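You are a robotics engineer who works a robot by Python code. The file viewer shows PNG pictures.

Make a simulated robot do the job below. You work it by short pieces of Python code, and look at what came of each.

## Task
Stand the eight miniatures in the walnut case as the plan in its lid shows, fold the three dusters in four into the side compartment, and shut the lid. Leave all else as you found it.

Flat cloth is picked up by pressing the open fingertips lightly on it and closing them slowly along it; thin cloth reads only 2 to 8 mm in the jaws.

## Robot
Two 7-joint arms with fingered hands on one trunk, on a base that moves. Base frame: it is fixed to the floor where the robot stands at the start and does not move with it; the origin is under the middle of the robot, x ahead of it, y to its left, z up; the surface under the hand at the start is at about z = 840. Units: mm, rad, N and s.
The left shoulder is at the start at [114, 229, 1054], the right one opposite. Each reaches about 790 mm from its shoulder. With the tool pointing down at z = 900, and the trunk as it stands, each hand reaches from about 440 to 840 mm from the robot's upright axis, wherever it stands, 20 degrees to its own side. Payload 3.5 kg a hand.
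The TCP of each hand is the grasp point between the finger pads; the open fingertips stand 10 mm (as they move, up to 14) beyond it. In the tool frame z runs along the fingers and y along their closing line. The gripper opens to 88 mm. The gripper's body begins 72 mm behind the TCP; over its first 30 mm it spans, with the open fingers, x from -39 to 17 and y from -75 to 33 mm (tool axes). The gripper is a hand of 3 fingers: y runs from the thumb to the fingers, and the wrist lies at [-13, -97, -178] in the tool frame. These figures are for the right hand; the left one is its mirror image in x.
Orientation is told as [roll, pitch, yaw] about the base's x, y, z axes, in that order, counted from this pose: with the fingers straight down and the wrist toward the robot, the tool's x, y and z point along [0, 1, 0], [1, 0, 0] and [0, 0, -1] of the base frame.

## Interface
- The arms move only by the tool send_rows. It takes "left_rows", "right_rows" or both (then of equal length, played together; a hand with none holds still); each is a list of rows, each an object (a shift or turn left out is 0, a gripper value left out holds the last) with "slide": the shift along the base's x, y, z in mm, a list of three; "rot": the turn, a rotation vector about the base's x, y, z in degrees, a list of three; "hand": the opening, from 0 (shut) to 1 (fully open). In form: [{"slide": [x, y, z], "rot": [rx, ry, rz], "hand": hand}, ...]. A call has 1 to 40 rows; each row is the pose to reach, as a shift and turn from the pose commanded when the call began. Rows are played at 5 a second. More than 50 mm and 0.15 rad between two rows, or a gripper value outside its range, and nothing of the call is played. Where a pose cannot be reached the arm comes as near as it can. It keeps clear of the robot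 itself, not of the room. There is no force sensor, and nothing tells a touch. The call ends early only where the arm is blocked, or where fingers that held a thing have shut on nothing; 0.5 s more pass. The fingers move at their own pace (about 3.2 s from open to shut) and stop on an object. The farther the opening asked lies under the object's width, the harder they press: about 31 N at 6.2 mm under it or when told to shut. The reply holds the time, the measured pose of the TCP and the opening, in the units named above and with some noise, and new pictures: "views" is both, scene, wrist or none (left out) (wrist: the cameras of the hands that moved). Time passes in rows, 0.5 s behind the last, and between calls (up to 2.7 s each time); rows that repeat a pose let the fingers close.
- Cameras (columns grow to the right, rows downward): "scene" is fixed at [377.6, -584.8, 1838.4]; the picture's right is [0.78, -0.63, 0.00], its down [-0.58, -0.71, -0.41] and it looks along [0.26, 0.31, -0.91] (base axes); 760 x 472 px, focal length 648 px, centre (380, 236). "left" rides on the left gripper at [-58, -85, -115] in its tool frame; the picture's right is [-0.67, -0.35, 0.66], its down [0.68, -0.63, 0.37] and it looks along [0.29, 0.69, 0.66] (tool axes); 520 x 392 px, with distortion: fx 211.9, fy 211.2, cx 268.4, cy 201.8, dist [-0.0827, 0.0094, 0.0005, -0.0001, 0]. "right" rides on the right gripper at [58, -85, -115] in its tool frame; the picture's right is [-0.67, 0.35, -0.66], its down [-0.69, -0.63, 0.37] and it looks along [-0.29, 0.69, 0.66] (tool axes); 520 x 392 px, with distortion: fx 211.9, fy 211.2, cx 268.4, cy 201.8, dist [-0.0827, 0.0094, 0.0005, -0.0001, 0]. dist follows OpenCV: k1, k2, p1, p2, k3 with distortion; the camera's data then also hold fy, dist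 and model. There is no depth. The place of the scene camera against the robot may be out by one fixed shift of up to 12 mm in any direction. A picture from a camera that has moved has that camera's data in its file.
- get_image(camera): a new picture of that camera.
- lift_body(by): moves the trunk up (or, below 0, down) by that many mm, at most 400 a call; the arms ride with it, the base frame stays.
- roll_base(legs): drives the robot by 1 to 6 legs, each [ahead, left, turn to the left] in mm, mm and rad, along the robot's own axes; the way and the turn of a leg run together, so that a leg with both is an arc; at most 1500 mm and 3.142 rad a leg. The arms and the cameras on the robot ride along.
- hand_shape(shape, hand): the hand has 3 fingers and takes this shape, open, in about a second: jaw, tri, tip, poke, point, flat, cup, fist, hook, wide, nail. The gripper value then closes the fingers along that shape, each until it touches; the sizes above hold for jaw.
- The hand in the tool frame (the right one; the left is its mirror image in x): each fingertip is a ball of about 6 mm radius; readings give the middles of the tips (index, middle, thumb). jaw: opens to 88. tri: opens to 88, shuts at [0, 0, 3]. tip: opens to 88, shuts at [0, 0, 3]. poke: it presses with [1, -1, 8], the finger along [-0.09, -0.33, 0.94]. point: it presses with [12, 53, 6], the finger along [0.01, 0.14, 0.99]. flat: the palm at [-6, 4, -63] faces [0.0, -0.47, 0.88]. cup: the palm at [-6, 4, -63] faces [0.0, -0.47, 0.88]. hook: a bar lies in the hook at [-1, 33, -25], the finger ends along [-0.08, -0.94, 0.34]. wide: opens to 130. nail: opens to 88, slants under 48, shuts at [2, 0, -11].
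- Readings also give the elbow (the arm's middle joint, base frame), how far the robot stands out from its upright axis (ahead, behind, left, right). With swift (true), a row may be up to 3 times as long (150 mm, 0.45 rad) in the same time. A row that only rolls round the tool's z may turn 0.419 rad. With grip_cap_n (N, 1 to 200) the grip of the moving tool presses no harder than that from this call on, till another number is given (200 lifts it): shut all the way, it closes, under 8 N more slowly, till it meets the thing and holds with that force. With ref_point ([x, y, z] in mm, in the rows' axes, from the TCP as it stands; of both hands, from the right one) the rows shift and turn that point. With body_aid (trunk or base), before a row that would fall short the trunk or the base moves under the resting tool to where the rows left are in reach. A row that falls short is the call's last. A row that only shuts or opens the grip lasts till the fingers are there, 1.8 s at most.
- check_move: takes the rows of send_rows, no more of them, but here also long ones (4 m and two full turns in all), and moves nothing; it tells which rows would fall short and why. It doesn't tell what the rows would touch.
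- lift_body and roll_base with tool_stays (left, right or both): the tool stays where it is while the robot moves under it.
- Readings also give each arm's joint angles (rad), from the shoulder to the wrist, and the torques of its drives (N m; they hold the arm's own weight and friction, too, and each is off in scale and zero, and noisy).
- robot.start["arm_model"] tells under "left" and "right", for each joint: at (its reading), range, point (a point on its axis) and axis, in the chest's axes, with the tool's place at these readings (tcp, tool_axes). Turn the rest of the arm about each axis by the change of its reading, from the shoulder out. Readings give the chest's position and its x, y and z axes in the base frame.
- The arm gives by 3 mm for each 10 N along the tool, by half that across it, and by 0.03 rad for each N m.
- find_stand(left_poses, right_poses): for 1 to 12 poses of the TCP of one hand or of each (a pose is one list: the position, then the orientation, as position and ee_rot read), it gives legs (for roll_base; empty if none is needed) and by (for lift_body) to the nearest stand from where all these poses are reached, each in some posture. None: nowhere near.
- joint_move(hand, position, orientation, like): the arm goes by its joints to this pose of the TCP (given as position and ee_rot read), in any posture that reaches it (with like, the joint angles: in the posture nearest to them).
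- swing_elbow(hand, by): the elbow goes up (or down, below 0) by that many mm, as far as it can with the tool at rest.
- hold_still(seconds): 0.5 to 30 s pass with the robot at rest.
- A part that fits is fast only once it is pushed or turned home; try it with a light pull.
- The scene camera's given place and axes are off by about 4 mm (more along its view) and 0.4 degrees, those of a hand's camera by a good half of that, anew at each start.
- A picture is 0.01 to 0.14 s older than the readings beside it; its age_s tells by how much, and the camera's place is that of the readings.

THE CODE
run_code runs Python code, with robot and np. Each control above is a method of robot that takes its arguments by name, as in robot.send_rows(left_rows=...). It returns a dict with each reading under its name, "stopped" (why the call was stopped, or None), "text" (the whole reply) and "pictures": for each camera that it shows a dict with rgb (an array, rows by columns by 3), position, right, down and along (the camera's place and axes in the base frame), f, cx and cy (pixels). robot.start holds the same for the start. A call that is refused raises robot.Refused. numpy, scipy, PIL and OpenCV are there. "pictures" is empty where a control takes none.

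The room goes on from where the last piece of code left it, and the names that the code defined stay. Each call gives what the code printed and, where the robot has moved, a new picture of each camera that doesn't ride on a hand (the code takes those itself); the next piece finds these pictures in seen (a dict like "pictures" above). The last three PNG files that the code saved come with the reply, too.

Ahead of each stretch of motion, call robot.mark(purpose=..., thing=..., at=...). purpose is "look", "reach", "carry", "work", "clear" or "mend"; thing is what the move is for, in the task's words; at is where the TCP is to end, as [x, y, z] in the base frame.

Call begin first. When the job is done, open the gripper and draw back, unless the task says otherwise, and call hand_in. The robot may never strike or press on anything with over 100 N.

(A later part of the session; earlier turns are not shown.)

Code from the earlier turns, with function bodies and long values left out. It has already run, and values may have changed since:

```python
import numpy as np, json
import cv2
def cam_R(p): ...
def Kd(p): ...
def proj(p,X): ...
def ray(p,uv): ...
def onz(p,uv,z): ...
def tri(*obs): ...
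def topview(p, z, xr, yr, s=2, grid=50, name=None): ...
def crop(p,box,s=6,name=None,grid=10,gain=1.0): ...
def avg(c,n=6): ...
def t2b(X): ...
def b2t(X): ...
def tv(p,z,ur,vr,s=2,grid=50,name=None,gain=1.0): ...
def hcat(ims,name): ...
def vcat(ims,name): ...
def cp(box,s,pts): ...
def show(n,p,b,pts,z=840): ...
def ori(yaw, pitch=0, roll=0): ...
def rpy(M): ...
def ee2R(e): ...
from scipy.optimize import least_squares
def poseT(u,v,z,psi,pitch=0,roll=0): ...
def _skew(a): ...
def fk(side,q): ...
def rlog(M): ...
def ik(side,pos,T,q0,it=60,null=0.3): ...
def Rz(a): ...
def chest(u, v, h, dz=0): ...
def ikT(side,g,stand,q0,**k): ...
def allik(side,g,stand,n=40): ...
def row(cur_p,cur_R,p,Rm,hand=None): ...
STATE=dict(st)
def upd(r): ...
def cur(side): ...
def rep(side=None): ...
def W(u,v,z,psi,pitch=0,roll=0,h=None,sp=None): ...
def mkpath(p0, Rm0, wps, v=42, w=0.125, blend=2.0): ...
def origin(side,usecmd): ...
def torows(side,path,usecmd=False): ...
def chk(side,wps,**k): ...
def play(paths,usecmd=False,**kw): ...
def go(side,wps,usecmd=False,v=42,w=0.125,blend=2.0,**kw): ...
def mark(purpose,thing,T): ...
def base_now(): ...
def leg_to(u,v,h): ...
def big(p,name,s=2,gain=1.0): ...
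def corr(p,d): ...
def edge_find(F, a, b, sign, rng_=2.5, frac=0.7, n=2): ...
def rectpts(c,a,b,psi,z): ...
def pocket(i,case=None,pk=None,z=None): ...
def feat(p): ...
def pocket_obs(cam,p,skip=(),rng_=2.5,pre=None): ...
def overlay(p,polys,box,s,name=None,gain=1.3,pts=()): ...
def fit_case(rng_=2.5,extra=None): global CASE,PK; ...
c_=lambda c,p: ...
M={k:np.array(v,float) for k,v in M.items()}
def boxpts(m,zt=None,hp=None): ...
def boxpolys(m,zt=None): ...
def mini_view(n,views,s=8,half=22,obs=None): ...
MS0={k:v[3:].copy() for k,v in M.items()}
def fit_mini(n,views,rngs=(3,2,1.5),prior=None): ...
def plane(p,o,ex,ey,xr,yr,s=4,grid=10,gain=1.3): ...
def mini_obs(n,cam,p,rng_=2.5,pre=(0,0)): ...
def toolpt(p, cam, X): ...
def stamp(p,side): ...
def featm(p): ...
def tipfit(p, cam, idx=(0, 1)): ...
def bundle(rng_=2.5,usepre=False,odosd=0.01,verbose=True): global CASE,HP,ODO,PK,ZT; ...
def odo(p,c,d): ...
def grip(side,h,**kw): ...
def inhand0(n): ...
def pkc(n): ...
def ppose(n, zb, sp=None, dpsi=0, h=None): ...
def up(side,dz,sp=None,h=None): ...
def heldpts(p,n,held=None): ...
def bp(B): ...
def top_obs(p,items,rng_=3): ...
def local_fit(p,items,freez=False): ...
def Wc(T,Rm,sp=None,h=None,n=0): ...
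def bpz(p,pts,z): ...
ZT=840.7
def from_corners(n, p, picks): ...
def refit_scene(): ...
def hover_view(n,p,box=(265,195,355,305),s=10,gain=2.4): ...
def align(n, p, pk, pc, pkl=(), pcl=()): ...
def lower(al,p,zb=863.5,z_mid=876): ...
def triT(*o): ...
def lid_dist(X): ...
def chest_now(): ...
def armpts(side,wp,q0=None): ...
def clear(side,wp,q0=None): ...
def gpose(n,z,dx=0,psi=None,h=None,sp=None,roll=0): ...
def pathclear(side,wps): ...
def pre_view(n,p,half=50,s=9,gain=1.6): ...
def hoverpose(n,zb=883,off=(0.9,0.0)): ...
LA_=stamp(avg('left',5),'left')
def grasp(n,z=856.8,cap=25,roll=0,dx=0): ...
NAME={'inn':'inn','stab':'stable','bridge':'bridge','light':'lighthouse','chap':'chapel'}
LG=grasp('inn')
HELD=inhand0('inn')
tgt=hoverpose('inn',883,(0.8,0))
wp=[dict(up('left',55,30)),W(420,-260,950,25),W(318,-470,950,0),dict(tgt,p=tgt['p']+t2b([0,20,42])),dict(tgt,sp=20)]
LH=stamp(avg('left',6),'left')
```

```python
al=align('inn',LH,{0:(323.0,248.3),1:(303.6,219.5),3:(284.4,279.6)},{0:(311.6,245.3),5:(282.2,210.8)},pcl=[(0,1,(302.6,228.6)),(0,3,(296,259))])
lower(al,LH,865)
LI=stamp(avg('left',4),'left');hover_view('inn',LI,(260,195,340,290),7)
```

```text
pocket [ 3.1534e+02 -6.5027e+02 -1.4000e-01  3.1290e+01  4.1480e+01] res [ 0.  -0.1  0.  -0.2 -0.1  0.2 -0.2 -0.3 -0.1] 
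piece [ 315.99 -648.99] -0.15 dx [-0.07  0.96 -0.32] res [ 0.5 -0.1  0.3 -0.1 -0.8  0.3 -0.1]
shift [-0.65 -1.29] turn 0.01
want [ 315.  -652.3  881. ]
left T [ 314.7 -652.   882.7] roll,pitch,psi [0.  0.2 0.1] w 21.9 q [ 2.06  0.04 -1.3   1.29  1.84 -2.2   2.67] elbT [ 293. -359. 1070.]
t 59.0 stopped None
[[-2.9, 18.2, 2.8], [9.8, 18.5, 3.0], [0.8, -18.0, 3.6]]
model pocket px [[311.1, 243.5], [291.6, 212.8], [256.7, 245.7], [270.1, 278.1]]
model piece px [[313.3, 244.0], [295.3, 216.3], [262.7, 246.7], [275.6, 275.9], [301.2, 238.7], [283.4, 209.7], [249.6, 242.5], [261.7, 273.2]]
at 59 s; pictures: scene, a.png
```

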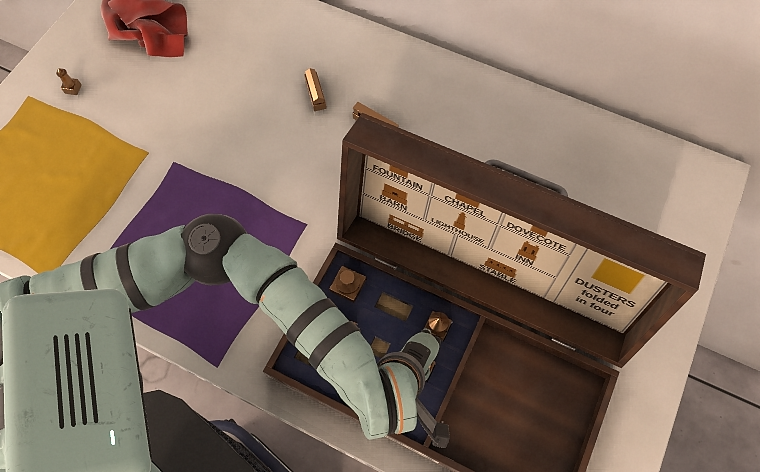

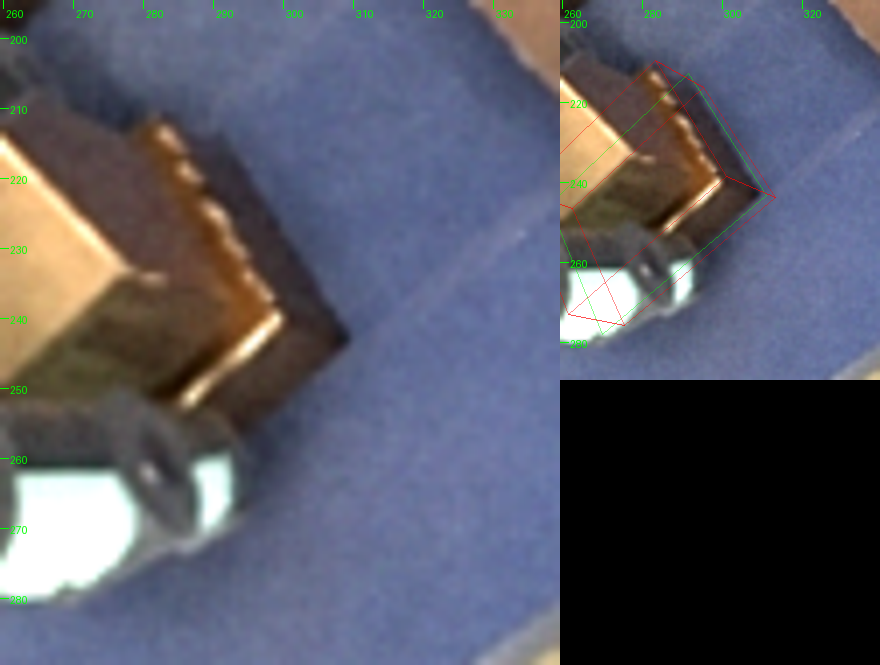

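```python
mark('clear','inn',[315,-650,940])
r=grip('left',41);rep('left')
LJ=stamp(avg('left',3),'left')
wp=[up('left',55,25),W(330,-480,955,0),W(430,-330,960,-15),gpose('stab',912)]
print(chk('left',wp+[gpose('stab',857)])[:200]);pathclear('left',wp)
mark('reach','stable',[700,-268,857])
r=go('left',wp)
LA_=stamp(avg('left',5),'left');pre_view('stab',LA_,50,9);big(LA_,'b.png');crop(LJ,(260,195,340,290),5,'c.png',10,2.4)
```

```text
left T [ 314.4 -652.3  882.5] roll,pitch,psi [0.  0.1 0.1] w 46.1 q [ 2.06  0.03 -1.3   1.29  1.84 -2.2   2.67] elbT [ 292. -360. 1069.]
t 60.5 stopped None
every row is in reach
left fingertips at the last pose, as now bent (base frame): [[773.0, 35.0, 853.0], [779.0, 48.0, 853.0], [722.0, 63.0, 853.0]]
lid room {'cam': 126, 'palm': 79, 'knuck': 47, 'tip': 50, 'wrist': 145, 'j6': 151, 'fore0.3': 197, 'fore0.7': 189, 'fore1.0': 195} ik err 0.2 margin 0.3
!! time: 61.3
left_position: [560.8, -458.0, 893.1]
left_ee_rot: [0.0, 0.003, 0.438]
left_gripper_width: 42.8
left_shape: jaw
left_fingertips: [[-4.2, 28.1, 3.5], [9.3, 27.5, 3.1], [0.0, -29.3, 3.6]]
left_joint angles: [2.079, 0.038, -1.295, 1.286, 1.868, -2.213, 2.669]
left_joint torques: [12.33, 5.37, 4.62, -0.54, -0.34, -0.36, 0.01]
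left_elbow: [416.0, -202.0, 1076.0]
right_position: [468.6, -734.1, 1210.2]
right_ee_rot: [0.002, 0.002, 0.18]
right_gripper_width: 87.7
right_shape: jaw
right_fingertips: [[5.0, 48.4, 2.3], [-8.9, 50.4, 2.8], [0.5, -49.7, 0.8]]
right_joint angles: [-0.867, 1.854, 
left T [ 314.7 -652.1  893.1] roll,pitch,psi [0.  0.2 0.1] w 42.8 q [ 2.08  0.04 -1.3   1.29  1.87 -2.21  2.67] elbT [ 292. -359. 1076.]
t 61.3 stopped stopped in row 2 (left hand): the held thing left the tool; the commanded pose is now the measured one
model px [[140.1, 230.9], [143.5, 222.5], [136.5, 220.2], [133.4, 227.8], [133.8, 229.2], [137.3, 220.6], [130.8, 218.4], [127.6, 226.2]]
at 61 s; pictures: scene, a.png, b.png, c.png
```

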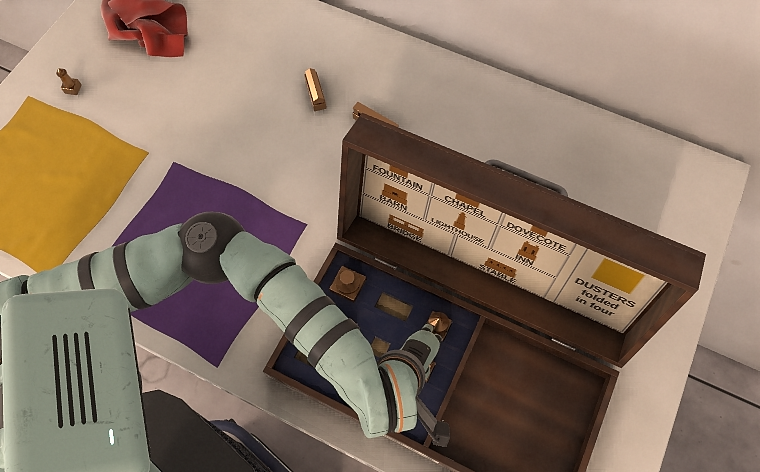

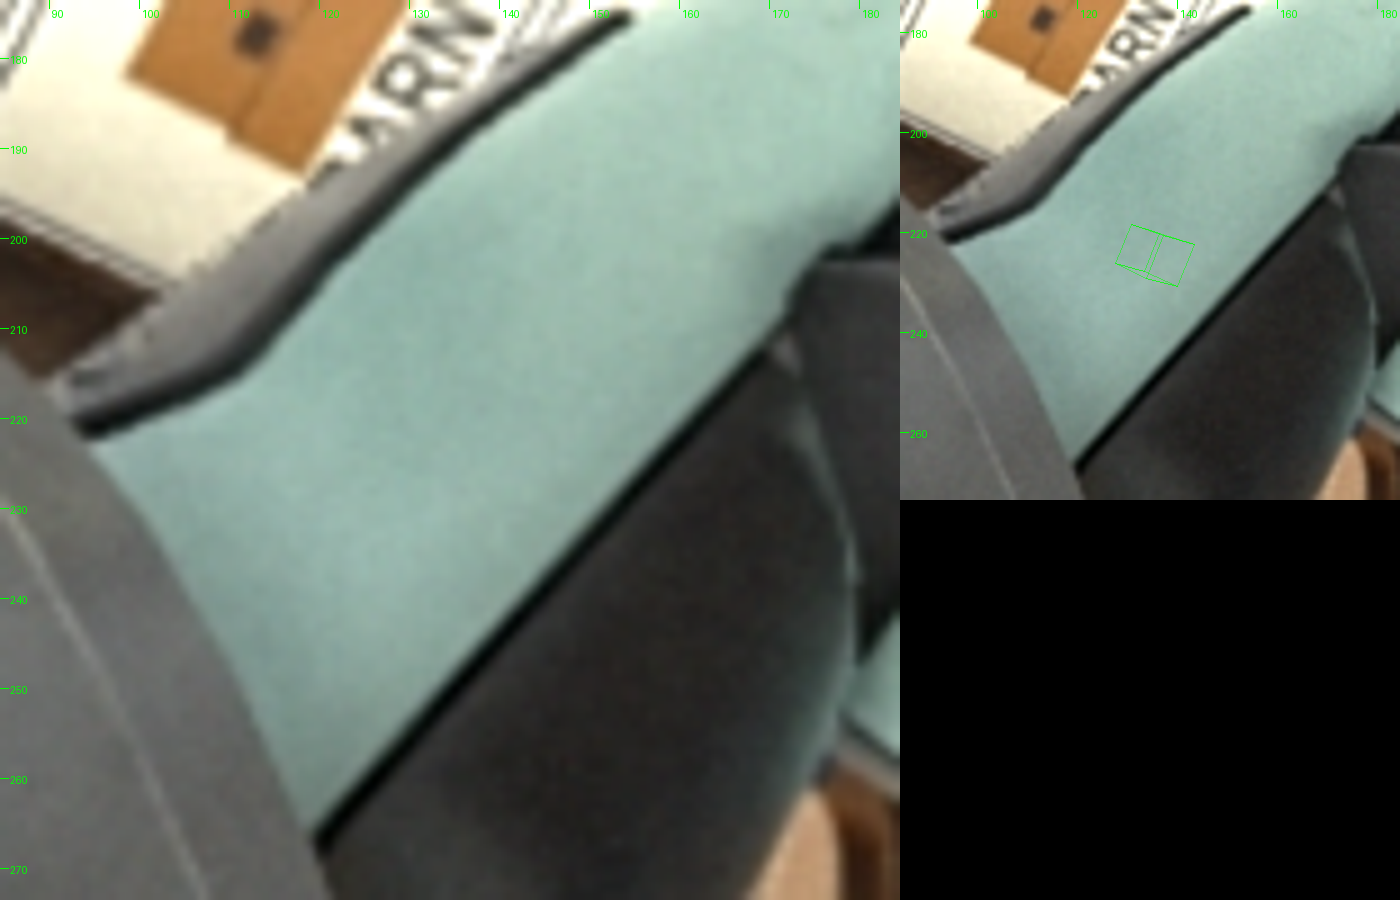

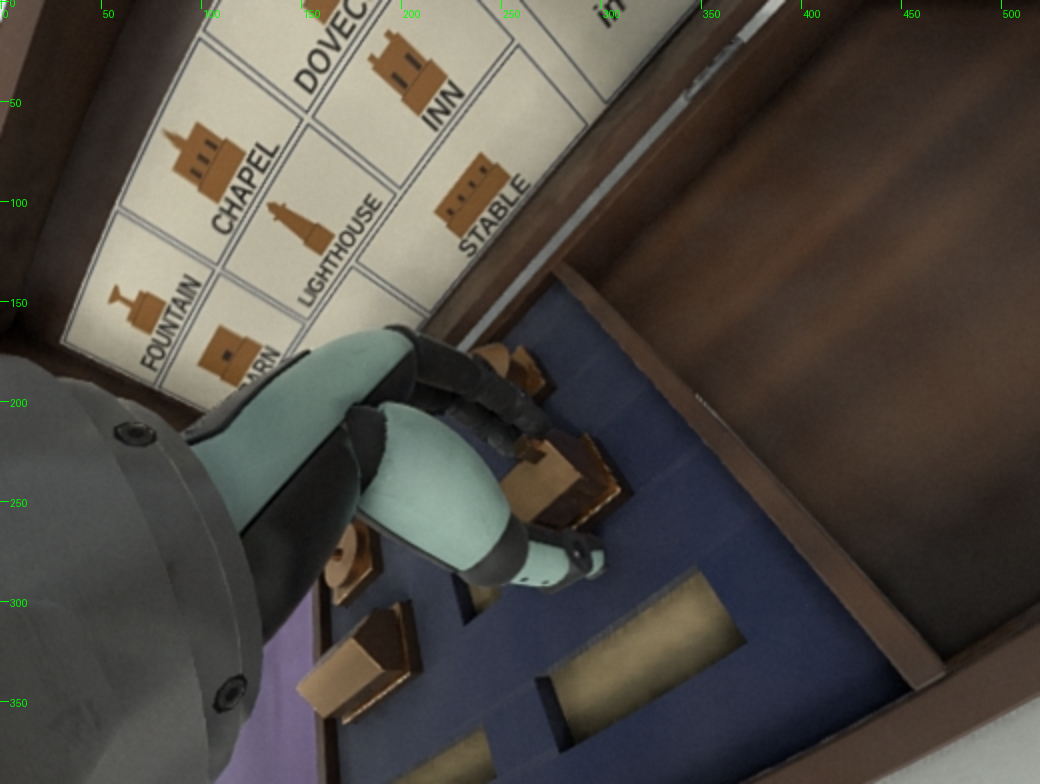

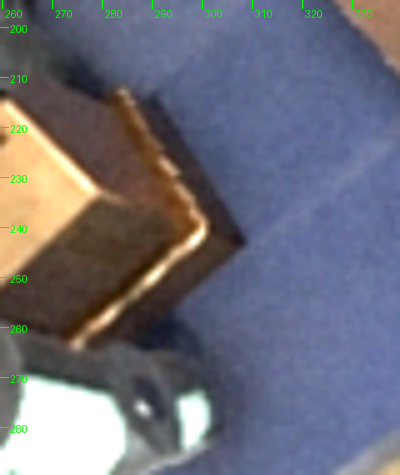

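```python
wp=[up('left',45,25),W(330,-480,955,0),W(430,-330,960,-15,h=40),gpose('stab',912)]
mark('reach','stable',[700,-268,857])
r=go('left',wp)
LA_=stamp(avg('left',5),'left');pre_view('stab',LA_,50,9);big(LA_,'b.png')
```

```text
left T [ 699.6 -269.2  912.2] roll,pitch,psi [ -0.1   0.2 -48. ] w 40.5 q [ 1.6   0.8  -0.55  0.69  1.74 -1.55 -0.02] elbT [ 373. -112. 1023.]
t 66.2 stopped None
model px [[357.8, 244.0], [342.7, 225.5], [288.5, 271.0], [298.3, 290.8], [351.2, 239.8], [335.6, 220.6], [279.2, 268.9], [288.9, 289.7]]
at 66 s; pictures: scene, a.png, b.png
```

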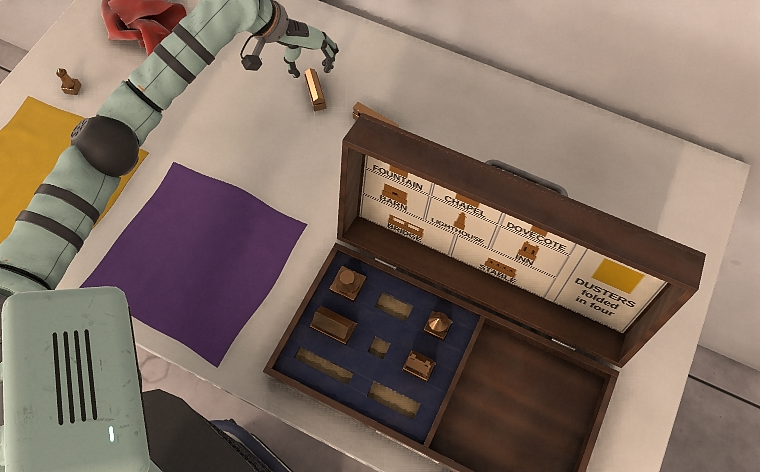

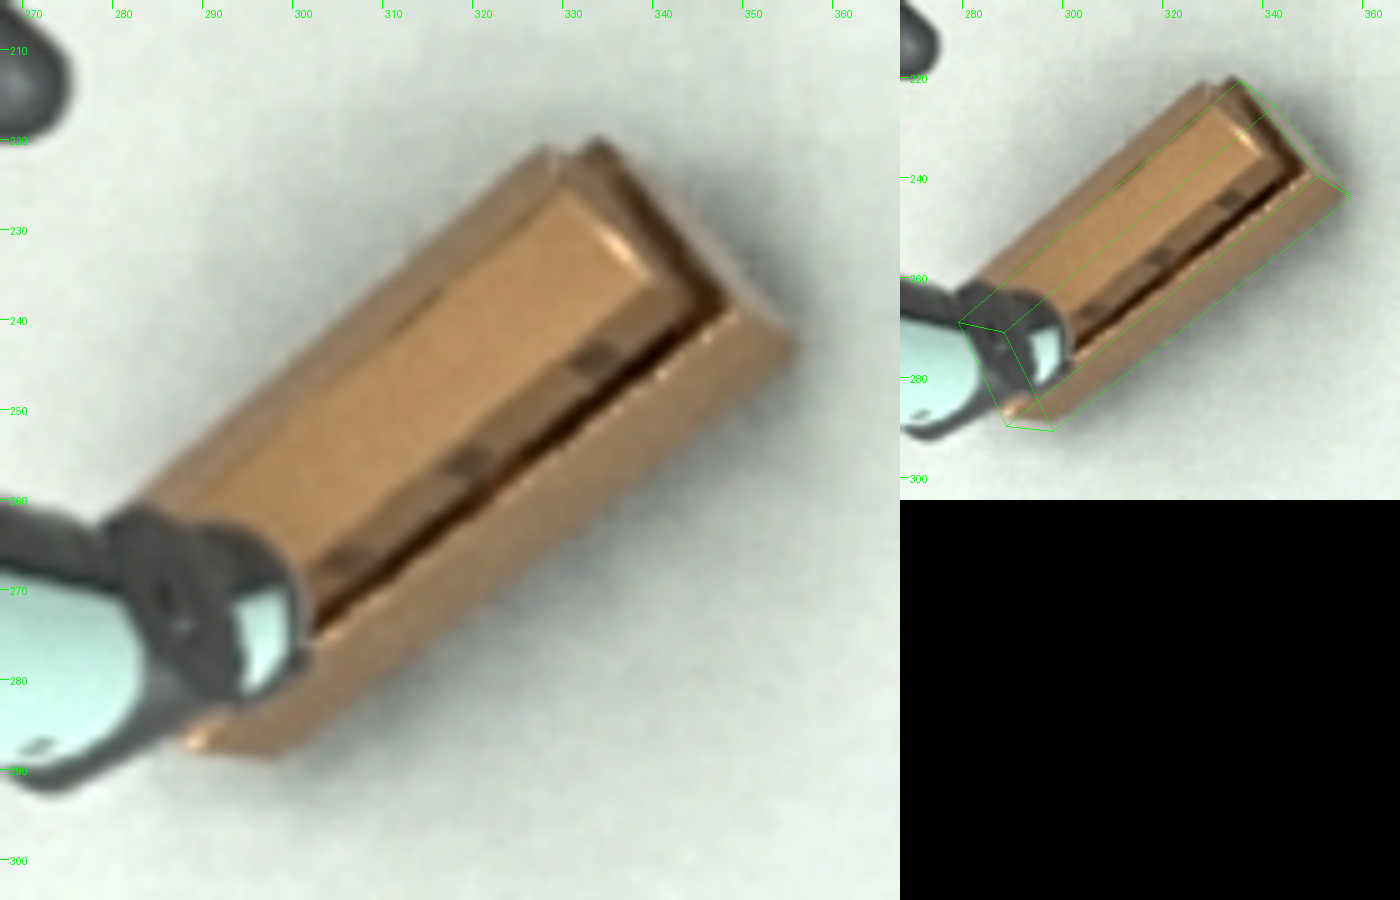

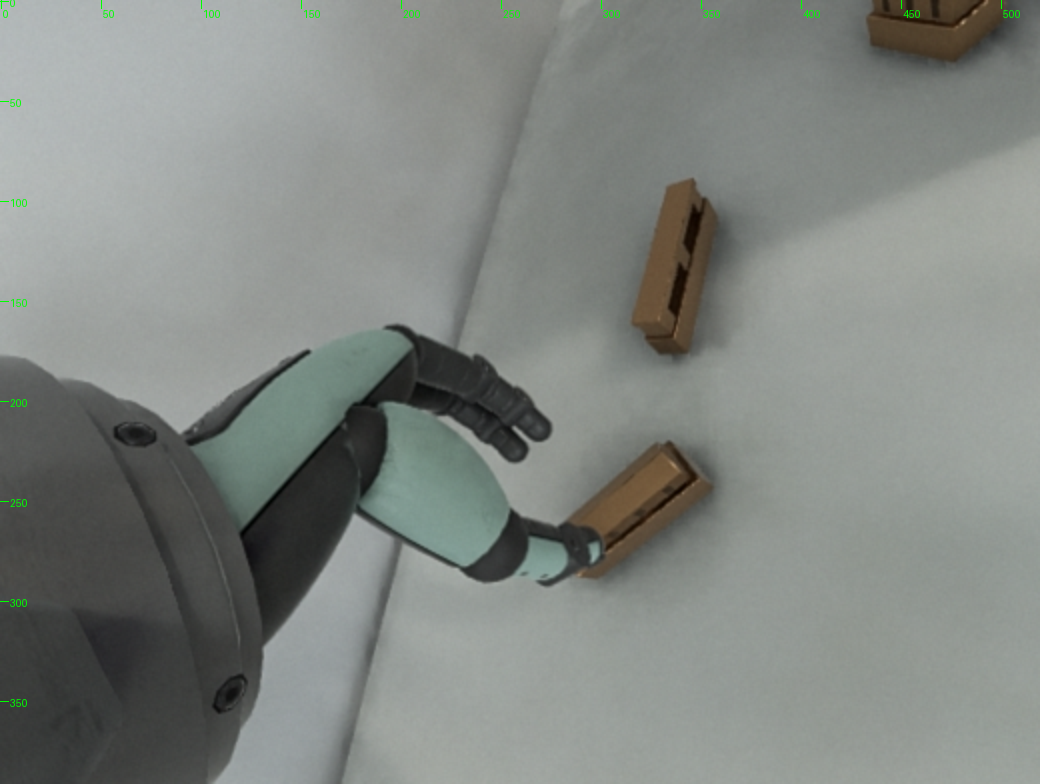

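```python
LST=LA_
crop(LST,(420,0,520,50),10,'b.png',10,1.6)
print(bpz(LST,[(435,22.7),(476.5,30.2),(501,13)],ZT))
from_corners('stab',LA_,{0:(356.4,243.0),3:(298,289),5:(334,219.6),4:(349.5,238.8),7:(288.3,287.7)})
LG=grasp('stab');pre_view('stab',LG,52,8)
```

```text
[[582.6, -532.9], [552.5, -493.2], [532.5, -503.3]]
stab [ 700.9 -268.8  -48.1   23.2   73.8] res [ 0.1 -0.3 -0.7  0.3  0.4 -0.2  0.3 -0.3 -0.4  0.4]
left T [ 699.8 -270.7  856.1] roll,pitch,psi [ -0.1   0.2 -48. ] w 40.5 q [ 1.5   0.77 -0.54  0.71  1.69 -1.44 -0.08] elbT [ 368. -109.  992.]
t 67.8 stopped None
left T [ 700.  -269.9  856.1] roll,pitch,psi [ -0.1   0.2 -48. ] w 15.8 q [ 1.5   0.77 -0.54  0.71  1.69 -1.44 -0.08] elbT [ 369. -108.  992.]
t 69.5 stopped None
[[-4.1, 13.7, 2.5], [10.5, 13.7, 2.9], [-1.0, -16.0, 1.6]]
model px [[329.0, 226.1], [312.7, 204.8], [250.4, 261.8], [259.1, 285.4], [318.0, 219.2], [301.5, 197.0], [236.7, 258.5], [244.7, 283.4]]
at 69 s; pictures: scene, b.png, a.png
```

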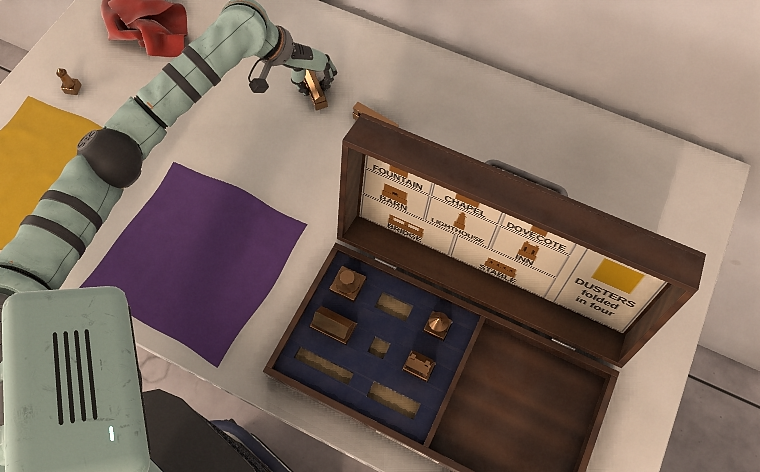

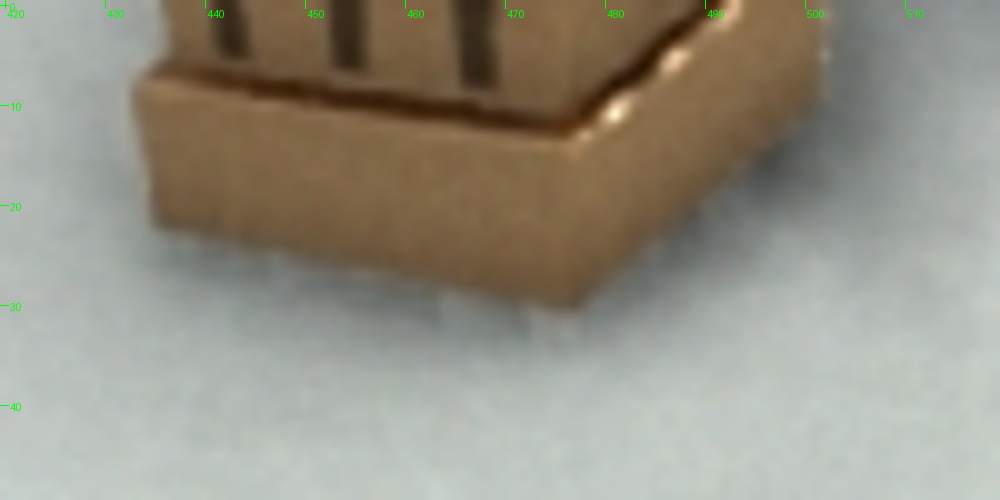

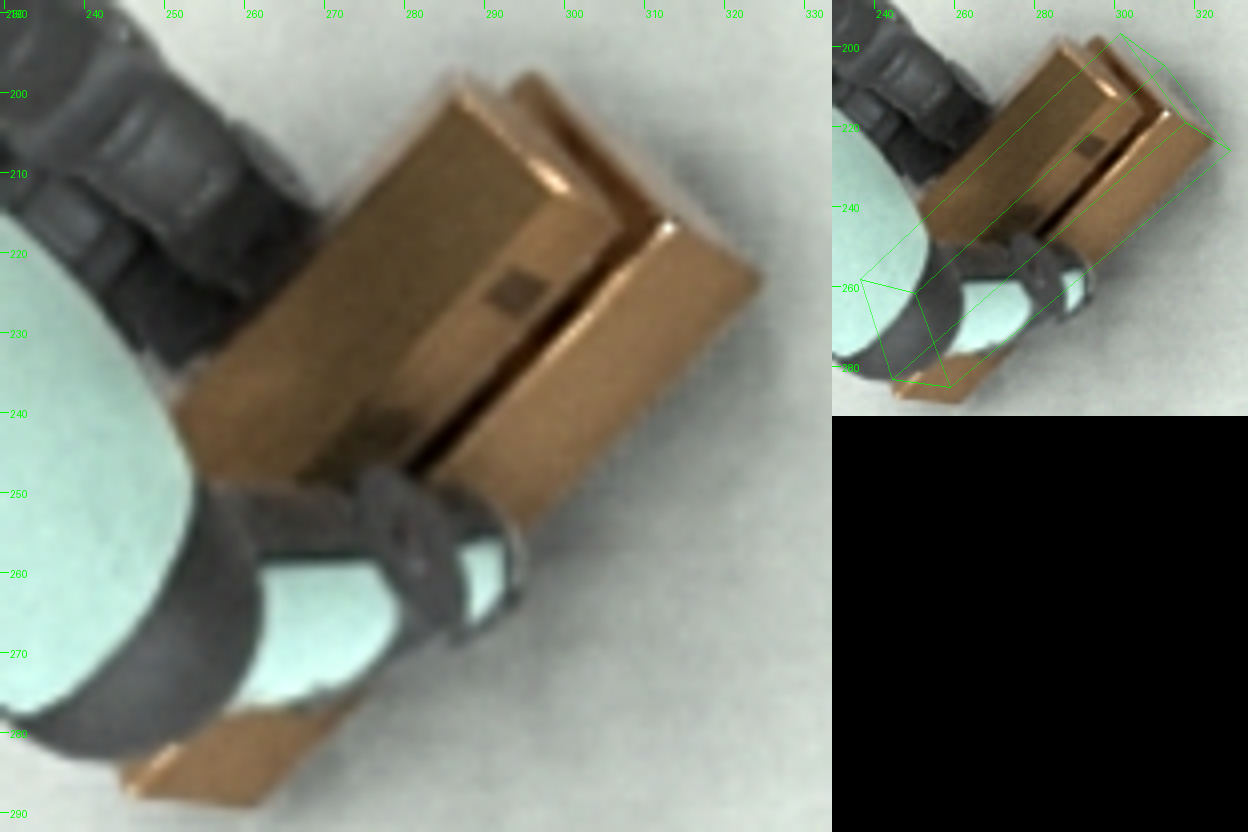

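```python
M['chap']=np.array([557,-521,37.2,26.3,51.5]);MS0['chap']=M['chap'][3:].copy()
def fit_held(n,p,pc,pcl=(),tilt=2.5,zsd=1.0):
    global HELD
    q=c_('left',p);t0,R0_=HELD
    def mk(x): return t0+x[:3],R0_@cv2.Rodrigues(np.radians(x[3:]))[0]
    def f(x):
        uv=proj(q,t2b(heldpts(p,n,mk(x))));o=[]
        for a,b,y in pcl:
            t=uv[b]-uv[a];t=t/np.linalg.norm(t);o.append((np.array(y)-uv[a])@[t[1],-t[0]])
        return np.r_[(uv[list(pc)]-np.array(list(pc.values()))).ravel()/.35,np.array(o)/.35,x[:2]/3,x[2]/zsd,x[3:5]/tilt,x[5]/10]
    o=least_squares(f,np.zeros(6));HELD=mk(o.x);print('in hand: change',o.x.round(2),'res',(o.fun[:-6]*.35).round(1),'t',HELD[0].round(1))
HELD=inhand0('stab')
fit_held('stab',LG,{0:(325,223),3:(261.5,289.5),4:(313.7,216.3),5:(295.8,196.8),7:(244.8,288)},zsd=.3)
tgt=hoverpose('stab',883,(0.6,0))
wp=[dict(up('left',45,25)),W(560,-260,935,-32),W(330,-400,950,-10),W(262,-560,945,-6),dict(tgt,p=tgt['p']+t2b([0,15,28])),dict(tgt,sp=20)]
print(chk('left',wp+[ppose('stab',863)])[:100]);pathclear('left',wp)
mark('carry','stable',b2t(ppose('stab',865)['p']))
r=go('left',wp)
LH=stamp(avg('left',6),'left');hover_view('stab',LH,(235,185,345,300),8)
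```

```text
in hand: change [ 1.55 -0.22 -0.11 -1.29  0.83  5.13] res [ 0.2  0.2 -0.9  0.1 -0.3 -0.1  0.1 -0.1  1.  -0.1] t [ 3.  -0.4 15.3]
left hand would fall short: row 6 (row 6: the arm would meet the robot's body; short by 17.0 mm and 
lid room {'cam': 144, 'palm': 93, 'knuck': 69, 'tip': 73, 'wrist': 150, 'j6': 161, 'fore0.3': 224, 'fore0.7': 236, 'fore1.0': 234} ik err 0.3 margin 0.19
!! time: 75.3
left_position: [497.9, -463.8, 914.2]
left_ee_rot: [0.026, -0.017, 0.344]
left_gripper_width: 14.3
left_shape: jaw
left_fingertips: [[-3.2, 14.1, 3.2], [10.5, 13.7, 2.9], [1.6, -16.3, 2.9]]
left_joint angles: [2.103, 0.052, -1.227, 1.518, 2.059, -2.452, 2.913]
left_joint torques: [12.1, 6.78, 6.08, -0.39, -0.69, -0.75, 0.03]
left_elbow: [416.0, -201.0, 1085.0]
left hand out of reach, approached as far as the arm can: row 21 (row 21: the arm would meet the robot's body; short by 14.0 mm and 0.0 rad)
right_position: [469.0, -734.3, 1209.9]
right_ee_rot: [0.004, 0.002, 0.178]
right_gri
left T [ 255.2 -630.8  914.2] roll,pitch,psi [ 1.5 -1.  -5.3] w 14.3 q [ 2.1   0.05 -1.23  1.52  2.06 -2.45  2.91] elbT [ 292. -358. 1085.]
t 75.3 stopped None
model pocket px [[352.4, 224.2], [332.3, 205.3], [276.3, 265.2], [289.0, 287.9]]
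model piece px [[324.7, 223.4], [307.3, 204.6], [250.2, 267.2], [260.2, 289.8], [312.8, 216.5], [295.4, 197.0], [236.1, 264.2], [245.4, 288.1]]
at 75 s; pictures: scene, a.png
```

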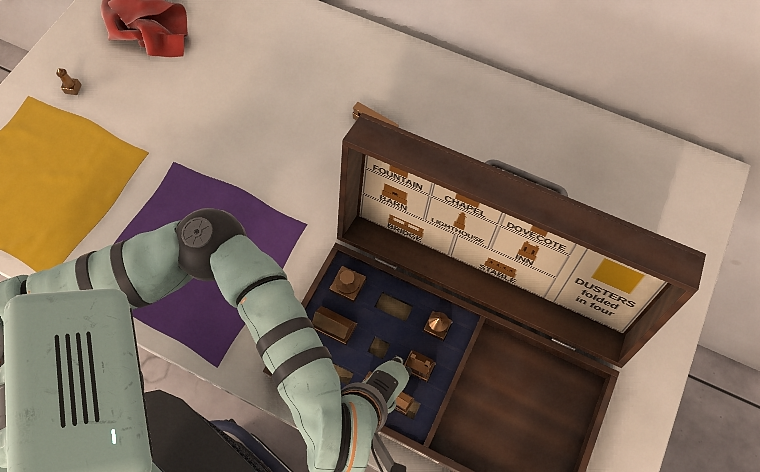

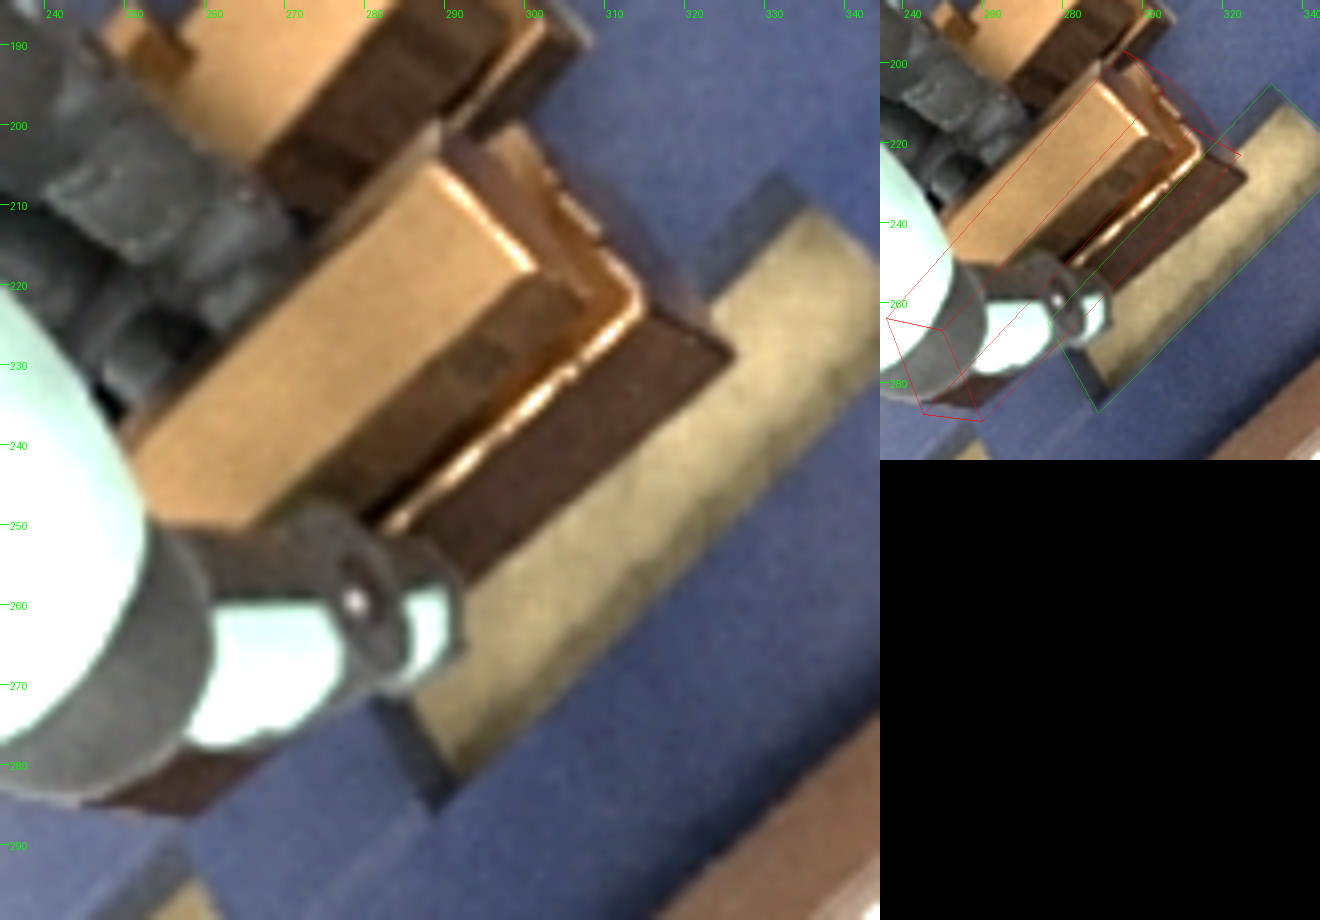

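```python
fit_held('stab',LH,{0:(326.5,228.7),3:(259,286.6),4:(314.7,222.3),5:(298.8,199.8)},[(0,3,(293,258.3)),(4,7,(283.5,250.5))],zsd=1)
def clear2(side,wp,pts):
    sx=1 if side=='left' else -1
    T=lambda x:b2t(wp['p']+wp['R']@np.array([sx*x[0],x[1],x[2]]))
    sp={'cam':(T([-62,-95,-124]),19),'palm':(T([8,-20,-85]),42),'knuck':(T([2,32,-40]),16),'tip':(T([2,28,0]),12),'thumb':(T([0,-45,-45]),18),'wrist':(T([13,-80,-150]),42),'j6':(pts[5],48)}
    for f in (.25,.5,.75,1):sp['f%.2f'%f]=(pts[5]*(1-f)+pts[3]*f,48)
    d={k:round(float(min(lid_dist(c)[0]-r,999 if k=='tip' or c[0]<110 else c[2]-r-ZT))) for k,(c,r) in sp.items()}
    return d
for psi,rolls in [(-142.8,(0,15,30,45)),(-52.8,(-40,-50,-60))]:
  for roll in rolls:
    g=(557,-521,860,psi,0,roll);wp=W(*g)
    for stand in [(-100,-400,-15),(-40,-350,-15),(-20,-300,-30),(-20,-200,-40),(-20,-400,-40)]:
        sol=allik('left',g,stand,14)
        out=[]
        for q,m,pts in sol:
            d=clear2('left',wp,pts);k=min(d,key=d.get);out.append((q.round(1).tolist(),round(m,2),k,d[k]))
        if out:print(psi,roll,stand,out[:3])
```

```text
t [ 3.1 -0.6 16.1]
-142.8 0 (-20, -300, -30) [([1.8, 0.8, -1.5, 1.0, -1.2, 1.6, 1.2], np.float64(0.99), 'knuck', 14), ([1.6, 0.7, -0.9, 1.0, -1.8, 1.9, 1.2], np.float64(0.95), 'knuck', 14), ([2.1, -0.1, 2.2, 1.0, 0.9, 2.4, -0.1], np.float64(0.27), 'f0.50', -40)]
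-142.8 0 (-20, -200, -40) [([1.9, 0.8, -1.7, 0.8, -1.0, 1.6, 1.2], np.float64(0.8), 'knuck', 14), ([1.6, 0.7, -0.9, 0.8, -1.8, 1.9, 1.2], np.float64(0.79), 'knuck', 14), ([1.5, 0.5, -0.4, 0.8, 2.2, -2.2, -0.5], np.float64(0.63), 'knuck', 14)]
-142.8 0 (-20, -400, -40) [([1.1, 1.2, -0.6, 1.6, -1.7, 1.9, 1.3], np.float64(0.94), 'knuck', 14), ([1.5, 1.4, -1.2, 1.6, -1.3, 1.6, 1.3], np.float64(0.92), 'knuck', 14), ([1.0, 1.1, -0.4, 1.6, 2.6, -2.1, -0.4], np.float64(0.26), 'knuck', 14)]
-142.8 15 (-100, -400, -15) [([1.9, 0.5, -1.7, 0.5, -1.0, 1.7, 0.6], np.float64(0.47), 'knuck', 8), ([1.7, 0.3, -0.3, 0.5, 2.0, -2.2, -1.1], np.float64(0.46), 'f0.25', 6), ([2.0, 0.0, 1.9, 0.5, 1.3, 2.3, -0.1], np.float64(0.41), 'f0.25', -13)]
-142.8 15 (-40, -350, -15) [([2.0, 0.6, -1.6, 0.9, -1.0, 1.4, 0.9], np.float64(0.88), 'knuck', 8), ([1.7, 0.5, -0.9, 0.9, -1.8, 1.7, 1.0], np.float64(0.88), 'knuck', 8), ([1.5, 0.3, -0.4, 0.9, 2.1, -2.1, -0.9], np.float64(0.7), 'knuck', 8)]
-142.8 15 (-20, -300, -30) [([1.9, 1.0, -1.7, 1.3, -1.0, 1.1, 1.2], np.float64(0.91), 'knuck', 8), ([1.3, 0.6, -0.4, 1.3, 2.2, -2.0, -0.6], np.float64(0.7), 'knuck', 8), ([2.3, 0.8, -2.4, 1.3, -2.7, -1.0, -1.9], np.float64(0.14), 'knuck', 8)]
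-142.8 15 (-20, -200, -40) [([1.5, 0.9, -0.9, 1.2, -1.7, 1.5, 1.4], np.float64(1.18), 'knuck', 8), ([1.8, 1.0, -1.5, 1.2, -1.1, 1.2, 1.3], np.float64(1.03), 'knuck', 8), ([1.4, 0.7, -0.6, 1.2, 2.2, -1.7, -0.7], np.float64(0.69), 'knuck', 8)]
-142.8 15 (-20, -400, -40) [([0.8, 1.1, -0.1, 1.8, 2.4, -1.9, -0.6], np.float64(0.47), 'knuck', 8), ([2.3, 0.0, 2.2, 1.8, 0.7, 2.4, -0.9], np.float64(0.33), 'f0.50', -48), ([-0.8, 2.4, 0.8, 1.6, -0.5, 1.0, 0.9], np.float64(0.19), 'knuck', 8)]
-142.8 30 (-100, -400, -15) [([1.7, 0.7, -1.3, 1.0, -1.2, 1.4, 0.8], np.float64(0.95), 'palm', -1), ([1.4, 0.4, -0.2, 1.0, 2.0, -2.0, -1.2], np.float64(0.77), 'palm', -1), ([2.1, -0.2, 2.1, 1.0, 1.4, 2.3, -0.4], np.float64(0.24), 'palm', -1)]
-142.8 30 (-40, -350, -15) [([1.6, 0.7, -1.0, 1.2, -1.6, 1.3, 1.1], np.float64(1.06), 'palm', -1), ([1.3, 0.3, -0.2, 1.2, 1.9, -2.0, -1.0], np.float64(0.67), 'palm', -1), ([1.5, 0.6, -0.8, 1.2, 2.2, -1.5, -1.2], np.float64(0.65), 'palm', -1)]
-142.8 30 (-20, -300, -30) [([1.8, 1.1, -1.5, 1.6, -1.1, 0.9, 1.3], np.float64(0.93), 'palm', -1), ([1.2, 0.8, -0.6, 1.6, -2.0, 1.5, 1.3], np.float64(0.9), 'palm', -1), ([1.4, 1.0, -0.9, 1.6, 2.2, -1.2, -1.0], np.float64(0.7), 'palm', -1)]
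-142.8 30 (-20, -200, -40) [([1.7, 1.1, -1.4, 1.5, -1.2, 0.9, 1.5], np.float64(1.03), 'palm', -1), ([1.2, 0.8, -0.5, 1.5, 1.9, -1.5, -0.9], np.float64(0.92), 'palm', -1), ([1.5, 1.0, -1.1, 1.5, 2.2, -1.0, -1.1], np.float64(0.64), 'palm', -1)]
-142.8 30 (-20, -400, -40) [([0.6, 1.2, -0.1, 1.9, 2.2, -1.5, -1.0], np.float64(0.6), 'palm', -1), ([1.7, 1.7, -1.6, 2.0, -0.9, 0.8, 1.1], np.float64(0.56), 'palm', -1), ([0.9, 1.6, -0.6, 1.9, 2.5, -1.0, -1.3], np.float64(0.41), 'palm', -1)]
-142.8 45 (-100, -400, -15) [([1.6, 0.9, -1.2, 1.2, -1.1, 1.1, 0.7], np.float64(1.19), 'palm', -10), ([1.3, 0.6, -0.5, 1.2, -1.9, 1.5, 0.8], np.float64(0.94), 'palm', -10), ([1.9, 0.9, -1.7, 1.2, -0.5, 0.9, 0.5], np.float64(0.84), 'palm', -10)]
-142.8 45 (-40, -350, -15) [([1.3, 0.6, -0.6, 1.4, -1.9, 1.3, 1.1], np.float64(0.97), 'palm', -10), ([1.9, 0.9, -1.6, 1.4, -0.6, 0.7, 0.8], np.float64(0.92), 'palm', -10), ([1.4, 0.7, -0.9, 1.4, 2.1, -1.1, -1.4], np.float64(0.74), 'palm', -10)]
-142.8 45 (-20, -300, -30) [([1.0, 0.5, -0.1, 1.7, 1.8, -1.7, -1.0], np.float64(0.79), 'f1.00', -54), ([1.0, 0.8, -0.4, 1.7, -2.1, 1.4, 1.3], np.float64(0.79), 'palm', -10), ([1.3, 1.1, -0.9, 1.7, -1.6, 0.9, 1.4], np.float64(0.77), 'palm', -10)]
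-142.8 45 (-20, -200, -40) [([1.1, 0.9, -0.5, 1.7, -2.0, 1.1, 1.5], np.float64(0.85), 'palm', -10), ([1.7, 1.2, -1.5, 1.7, -1.1, 0.4, 1.5], np.float64(0.84), 'palm', -10), ([2.2, 1.1, -2.2, 1.7, -2.6, -0.3, -2.7], np.float64(0.27), 'palm', -10)]
-142.8 45 (-20, -400, -40) [([0.5, 0.7, 0.3, 2.0, 2.1, -1.9, -1.0], np.float64(0.47), 'f1.00', -79), ([1.0, 1.8, -1.0, 2.1, -0.8, 0.5, 0.9], np.float64(0.45), 'palm', -10), ([1.7, 1.8, -1.7, 2.1, -0.6, 0.5, 0.7], np.float64(0.43), 'palm', -10)]
-52.8 -40 (-100, -400, -15) [([1.3, 0.4, -0.2, 1.0, 1.8, -1.7, 0.5], np.float64(0.8), 'cam', 5), ([1.9, 0.8, -1.9, 1.0, -0.3, 0.9, 2.4], np.float64(0.62), 'cam', 5), ([1.3, 0.4, -0.2, 1.0, -2.3, 1.7, 2.6], np.float64(0.4), 'cam', 5)]
-52.8 -40 (-40, -350, -15) [([1.6, 0.7, -1.1, 1.3, 2.3, -1.0, 0.4], np.float64(0.58), 'cam', 5), ([2.1, 0.7, -2.1, 1.3, -0.0, 0.7, 2.4], np.float64(0.49), 'cam', 5), ([2.2, 0.7, -2.3, 1.2, -2.5, -0.7, -0.6], np.float64(0.28), 'cam', 5)]
-52.8 -40 (-20, -300, -30) [([1.2, 1.0, -0.8, 1.6, 1.9, -1.0, 0.8], np.float64(0.92), 'cam', 5), ([1.2, -0.2, 0.7, 1.6, 2.5, 2.5, 2.0], np.float64(0.21), 'f1.00', -41), ([2.2, -0.3, 2.2, 1.6, 1.6, 2.1, 1.3], np.float64(0.13), 'f0.50', 2)]
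-52.8 -40 (-20, -200, -40) [([1.1, 0.2, 0.3, 1.5, 1.4, -2.0, 0.9], np.float64(0.57), 'f1.00', -62), ([2.1, 1.1, -2.2, 1.5, 0.2, 0.3, 2.5], np.float64(0.33), 'cam', 5), ([1.4, 1.1, -1.1, 1.5, -1.6, 0.7, -2.7], np.float64(0.27), 'cam', 5)]
-52.8 -40 (-20, -400, -40) [([0.7, 1.6, -0.6, 1.9, 2.4, -0.7, 0.4], np.float64(0.51), 'cam', 5), ([2.2, 0.1, 2.3, 1.9, 1.1, 2.4, 0.7], np.float64(0.3), 'f0.50', -48), ([2.2, 0.1, 2.3, 1.9, -0.2, -2.4, -0.6], np.float64(0.3), 'f0.50', -48)]
-52.8 -50 (-100, -400, -15) [([1.4, 0.5, -0.3, 0.8, 2.1, -1.6, 0.4], np.float64(0.78), 'cam', 26), ([1.8, 0.7, -1.8, 0.8, -0.3, 1.1, 2.3], np.float64(0.69), 'cam', 26), ([2.0, 0.7, -2.2, 0.8, -2.4, -1.2, -0.4], np.float64(0.38), 'cam', 26)]
-52.8 -50 (-40, -350, -15) [([1.3, 0.6, -0.6, 1.2, 2.1, -1.3, 0.5], np.float64(0.75), 'cam', 26), ([1.2, 0.2, 0.0, 1.2, 1.7, -1.8, 0.7], np.float64(0.57), 'f1.00', -25), ([2.1, 0.7, -2.2, 1.2, -2.4, -0.8, -0.5], np.float64(0.36), 'cam', 26)]
-52.8 -50 (-20, -300, -30) [([1.2, 1.0, -0.7, 1.5, 2.1, -1.0, 0.6], np.float64(0.76), 'cam', 26), ([1.0, 0.3, 0.1, 1.5, 1.7, -1.9, 0.9], np.float64(0.72), 'f1.00', -70), ([2.0, 1.1, -2.0, 1.5, 0.1, 0.5, 2.4], np.float64(0.52), 'cam', 26)]
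-52.8 -50 (-20, -200, -40) [([1.2, 1.0, -0.7, 1.5, 2.0, -0.9, 0.8], np.float64(0.89), 'cam', 26), ([1.0, 0.2, 0.3, 1.5, 1.5, -1.9, 0.9], np.float64(0.64), 'f1.00', -67), ([2.0, 1.1, -2.1, 1.5, 0.3, 0.4, 2.4], np.float64(0.49), 'cam', 26)]
-52.8 -50 (-20, -400, -40) [([0.5, 0.9, 0.2, 1.8, 2.1, -1.6, 0.8], np.float64(0.69), 'f1.00', -48), ([-0.7, 2.3, 0.4, 1.7, 0.4, 0.7, 1.9], np.float64(0.26), 'cam', 26), ([-0.7, 2.3, 0.4, 1.7, -2.3, -0.8, -0.9], np.float64(0.22), 'cam', 26)]
-52.8 -60 (-100, -400, -15) [([1.7, 0.7, -1.8, 0.7, -0.3, 1.3, 2.3], np.float64(0.62), 'palm', 13), ([1.4, 0.4, -0.1, 0.6, 2.1, -1.8, 0.4], np.float64(0.61), 'palm', 13), ([1.4, 0.2, 0.5, 0.6, 1.7, -2.0, 0.5], np.float64(0.6), 'palm', 13)]
-52.8 -60 (-40, -350, -15) [([1.2, 0.4, -0.3, 1.1, 2.1, -1.5, 0.6], np.float64(0.79), 'f1.00', -7), ([1.8, 0.7, -1.9, 1.1, -0.0, 0.9, 2.3], np.float64(0.67), 'palm', 13), ([1.2, 0.1, 0.2, 1.1, 1.7, -1.9, 0.7], np.float64(0.5), 'f1.00', -28)]
-52.8 -60 (-20, -300, -30) [([1.0, 0.8, -0.5, 1.5, 2.1, -1.1, 0.6], np.float64(0.73), 'f1.00', -4), ([1.9, 1.1, -1.9, 1.5, 0.2, 0.6, 2.3], np.float64(0.63), 'palm', 13), ([1.0, 0.2, 0.3, 1.5, 1.8, -1.9, 0.9], np.float64(0.62), 'f1.00', -79)]
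-52.8 -60 (-20, -200, -40) [([1.1, 0.9, -0.5, 1.4, 2.1, -0.9, 0.7], np.float64(0.78), 'palm', 13), ([1.8, 1.1, -2.0, 1.4, 0.3, 0.5, 2.3], np.float64(0.61), 'palm', 13), ([1.1, 0.9, -0.5, 1.4, -1.6, 0.9, -3.0], np.float64(0.02), 'palm', 13)]
-52.8 -60 (-20, -400, -40) [([0.6, 0.6, 0.4, 1.8, 2.1, -1.9, 1.0], np.float64(0.72), 'f1.00', -97), ([1.4, 1.7, -1.5, 1.8, -0.1, 0.7, 2.3], np.float64(0.71), 'palm', 13), ([1.9, 1.6, -2.2, 1.8, -2.5, -0.8, -0.7], np.float64(0.32), 'palm', 13)]
at 75 s; pictures: none, as the robot has not moved
```

```python
def as_from(stand,wp):
    u0,v0,h0=base_now();Rr=Rz(h0-stand[2])
    return dict(wp,p=Rr@(wp['p']-t2b([stand[0],stand[1],0]))+t2b([u0,v0,0]),R=Rr@wp['R'])
import re
def chk_from(stand,wps,side='left'):
    t=chk(side,[as_from(stand,w) for w in wps]);return 'ok' if t.startswith('every') else t.split('\n')[0][22:130]
seq={'stabP':[W(256,-637,900,0),W(256,-637,878,0)],
 'bridge':[W(400,-350,960,0),W(683,-330,940,-8),W(683,-399,857,-8),W(683,-330,940,-8),W(400,-350,960,0),W(255,-522,920,0),W(255,-522,878,0)],
 'chap':[W(400,-330,980,-20),W(580,-300,960,-75),W(630,-400,945,-125),W(580,-500,930,-143),W(557,-521,857,-143)],
 'light':[W(420,-200,960,0),W(513,143,930,16),W(513,143,857,16)]}
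for stand in [(-100,-420,-15),(-100,-400,-25),(-120,-420,-30),(-100,-480,-25),(-80,-450,-30),(-100,-450,-40),(-60,-450,-40),(-60,-520,-30)]:
    print(stand);
    for k,v in seq.items():print('    ',k,chk_from(stand,v))
```

```text
(-100, -420, -15)
     stabP ok
     bridge ok
     chap hort: row 3, 4, 5 (row 3: the arm is stretched; short by 37.0 mm and 0.279 rad; the last pose is in reach wi
     light ok
(-100, -400, -25)
     stabP ok
     bridge hort: row 6 (row 6: joint 4, 7 at its end (1 is at the shoulder); short by 183.0 mm and 0.0 rad; another pos
     chap hort: row 3, 4 (row 3: the arm is stretched; short by 10.0 mm and 0.087 rad; another posture of the arm reac
     light hort: row 1, 2, 3 (row 1: joint 4, 7 at its end (1 is at the shoulder); short by 278.0 mm and 0.122 rad; ano
(-120, -420, -30)
     stabP ok
     bridge hort: row 1, 6, 7 (row 1: joint 4, 7 at its end (1 is at the shoulder); short by 138.0 mm and 0.105 rad; ano
     chap hort: row 1, 2, 3, 4 (row 1: joint 4, 7 at its end (1 is at the shoulder); short by 191.0 mm and 0.0 rad; an
     light hort: row 1, 2, 3 (row 1: joint 4 at its end (1 is at the shoulder); short by 357.0 mm and 0.192 rad; anothe
(-100, -480, -25)
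     stabP ok
     bridge hort: row 1, 2, 6, 7 (row 1: joint 4 at its end (1 is at the shoulder); short by 197.0 mm and 0.105 rad; the
     chap hort: row 1, 2, 3, 4, 5 (row 1: joint 4, 7 at its end (1 is at the shoulder); short by 231.0 mm and 0.035 ra
     light hort: row 1, 2, 3 (row 1: joint 4, 7 at its end (1 is at the shoulder); short by 375.0 mm and 0.157 rad; ano
(-80, -450, -30)
     stabP ok
     bridge hort: row 1, 2, 5, 6, 7 (row 1: joint 1, 4 at its end (1 is at the shoulder); short by 211.0 mm and 0.14 rad
     chap hort: row 1, 2, 3, 4 (row 1: joint 4, 7 at its end (1 is at the shoulder); short by 254.0 mm and 0.017 rad; 
     light hort: row 1, 2, 3 (row 1: joint 4 at its end (1 is at the shoulder); short by 387.0 mm and 0.209 rad; anothe
(-100, -450, -40)
     stabP ok
     bridge hort: row 1, 2, 3, 4, 5, 6, 7 (row 1: joint 4 at its end (1 is at the shoulder); short by 306.0 mm and 0.279
     chap hort: row 1, 2, 3, 4 (row 1: joint 4, 7 at its end (1 is at the shoulder); short by 342.0 mm and 0.105 rad; 
     light hort: row 1, 2, 3 (row 1: joint 4, 7 at its end (1 is at the shoulder); short by 469.0 mm and 0.332 rad; ano
(-60, -450, -40)
     stabP ok
     bridge hort: row 1, 2, 3, 4, 5, 6, 7 (row 1: joint 4, 7 at its end (1 is at the shoulder); short by 297.0 mm and 0.
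     chap hort: row 1, 2, 3, 4, 5 (row 1: joint 4 at its end (1 is at the shoulder); short by 333.0 mm and 0.105 rad; 
     light hort: row 1, 2, 3 (row 1: joint 4, 7 at its end (1 is at the shoulder); short by 457.0 mm and 0.332 rad; ano
(-60, -520, -30)
     stabP hort: row 1, 2 (row 1: joint 1, 7 at its end (1 is at the shoulder); short by 11.0 mm and 0.017 rad; another
     bridge hort: row 1, 2, 3, 4, 5, 6, 7 (row 1: joint 4, 7 at its end (1 is at the shoulder); short by 298.0 mm and 0.
     chap hort: row 1, 2, 3, 4, 5 (row 1: joint 4, 7 at its end (1 is at the shoulder); short by 333.0 mm and 0.017 ra
     light hort: row 1, 2, 3 (row 1: joint 1, 4 at its end (1 is at the shoulder); short by 457.0 mm and 0.227 rad; ano
at 75 s; pictures: scene
```

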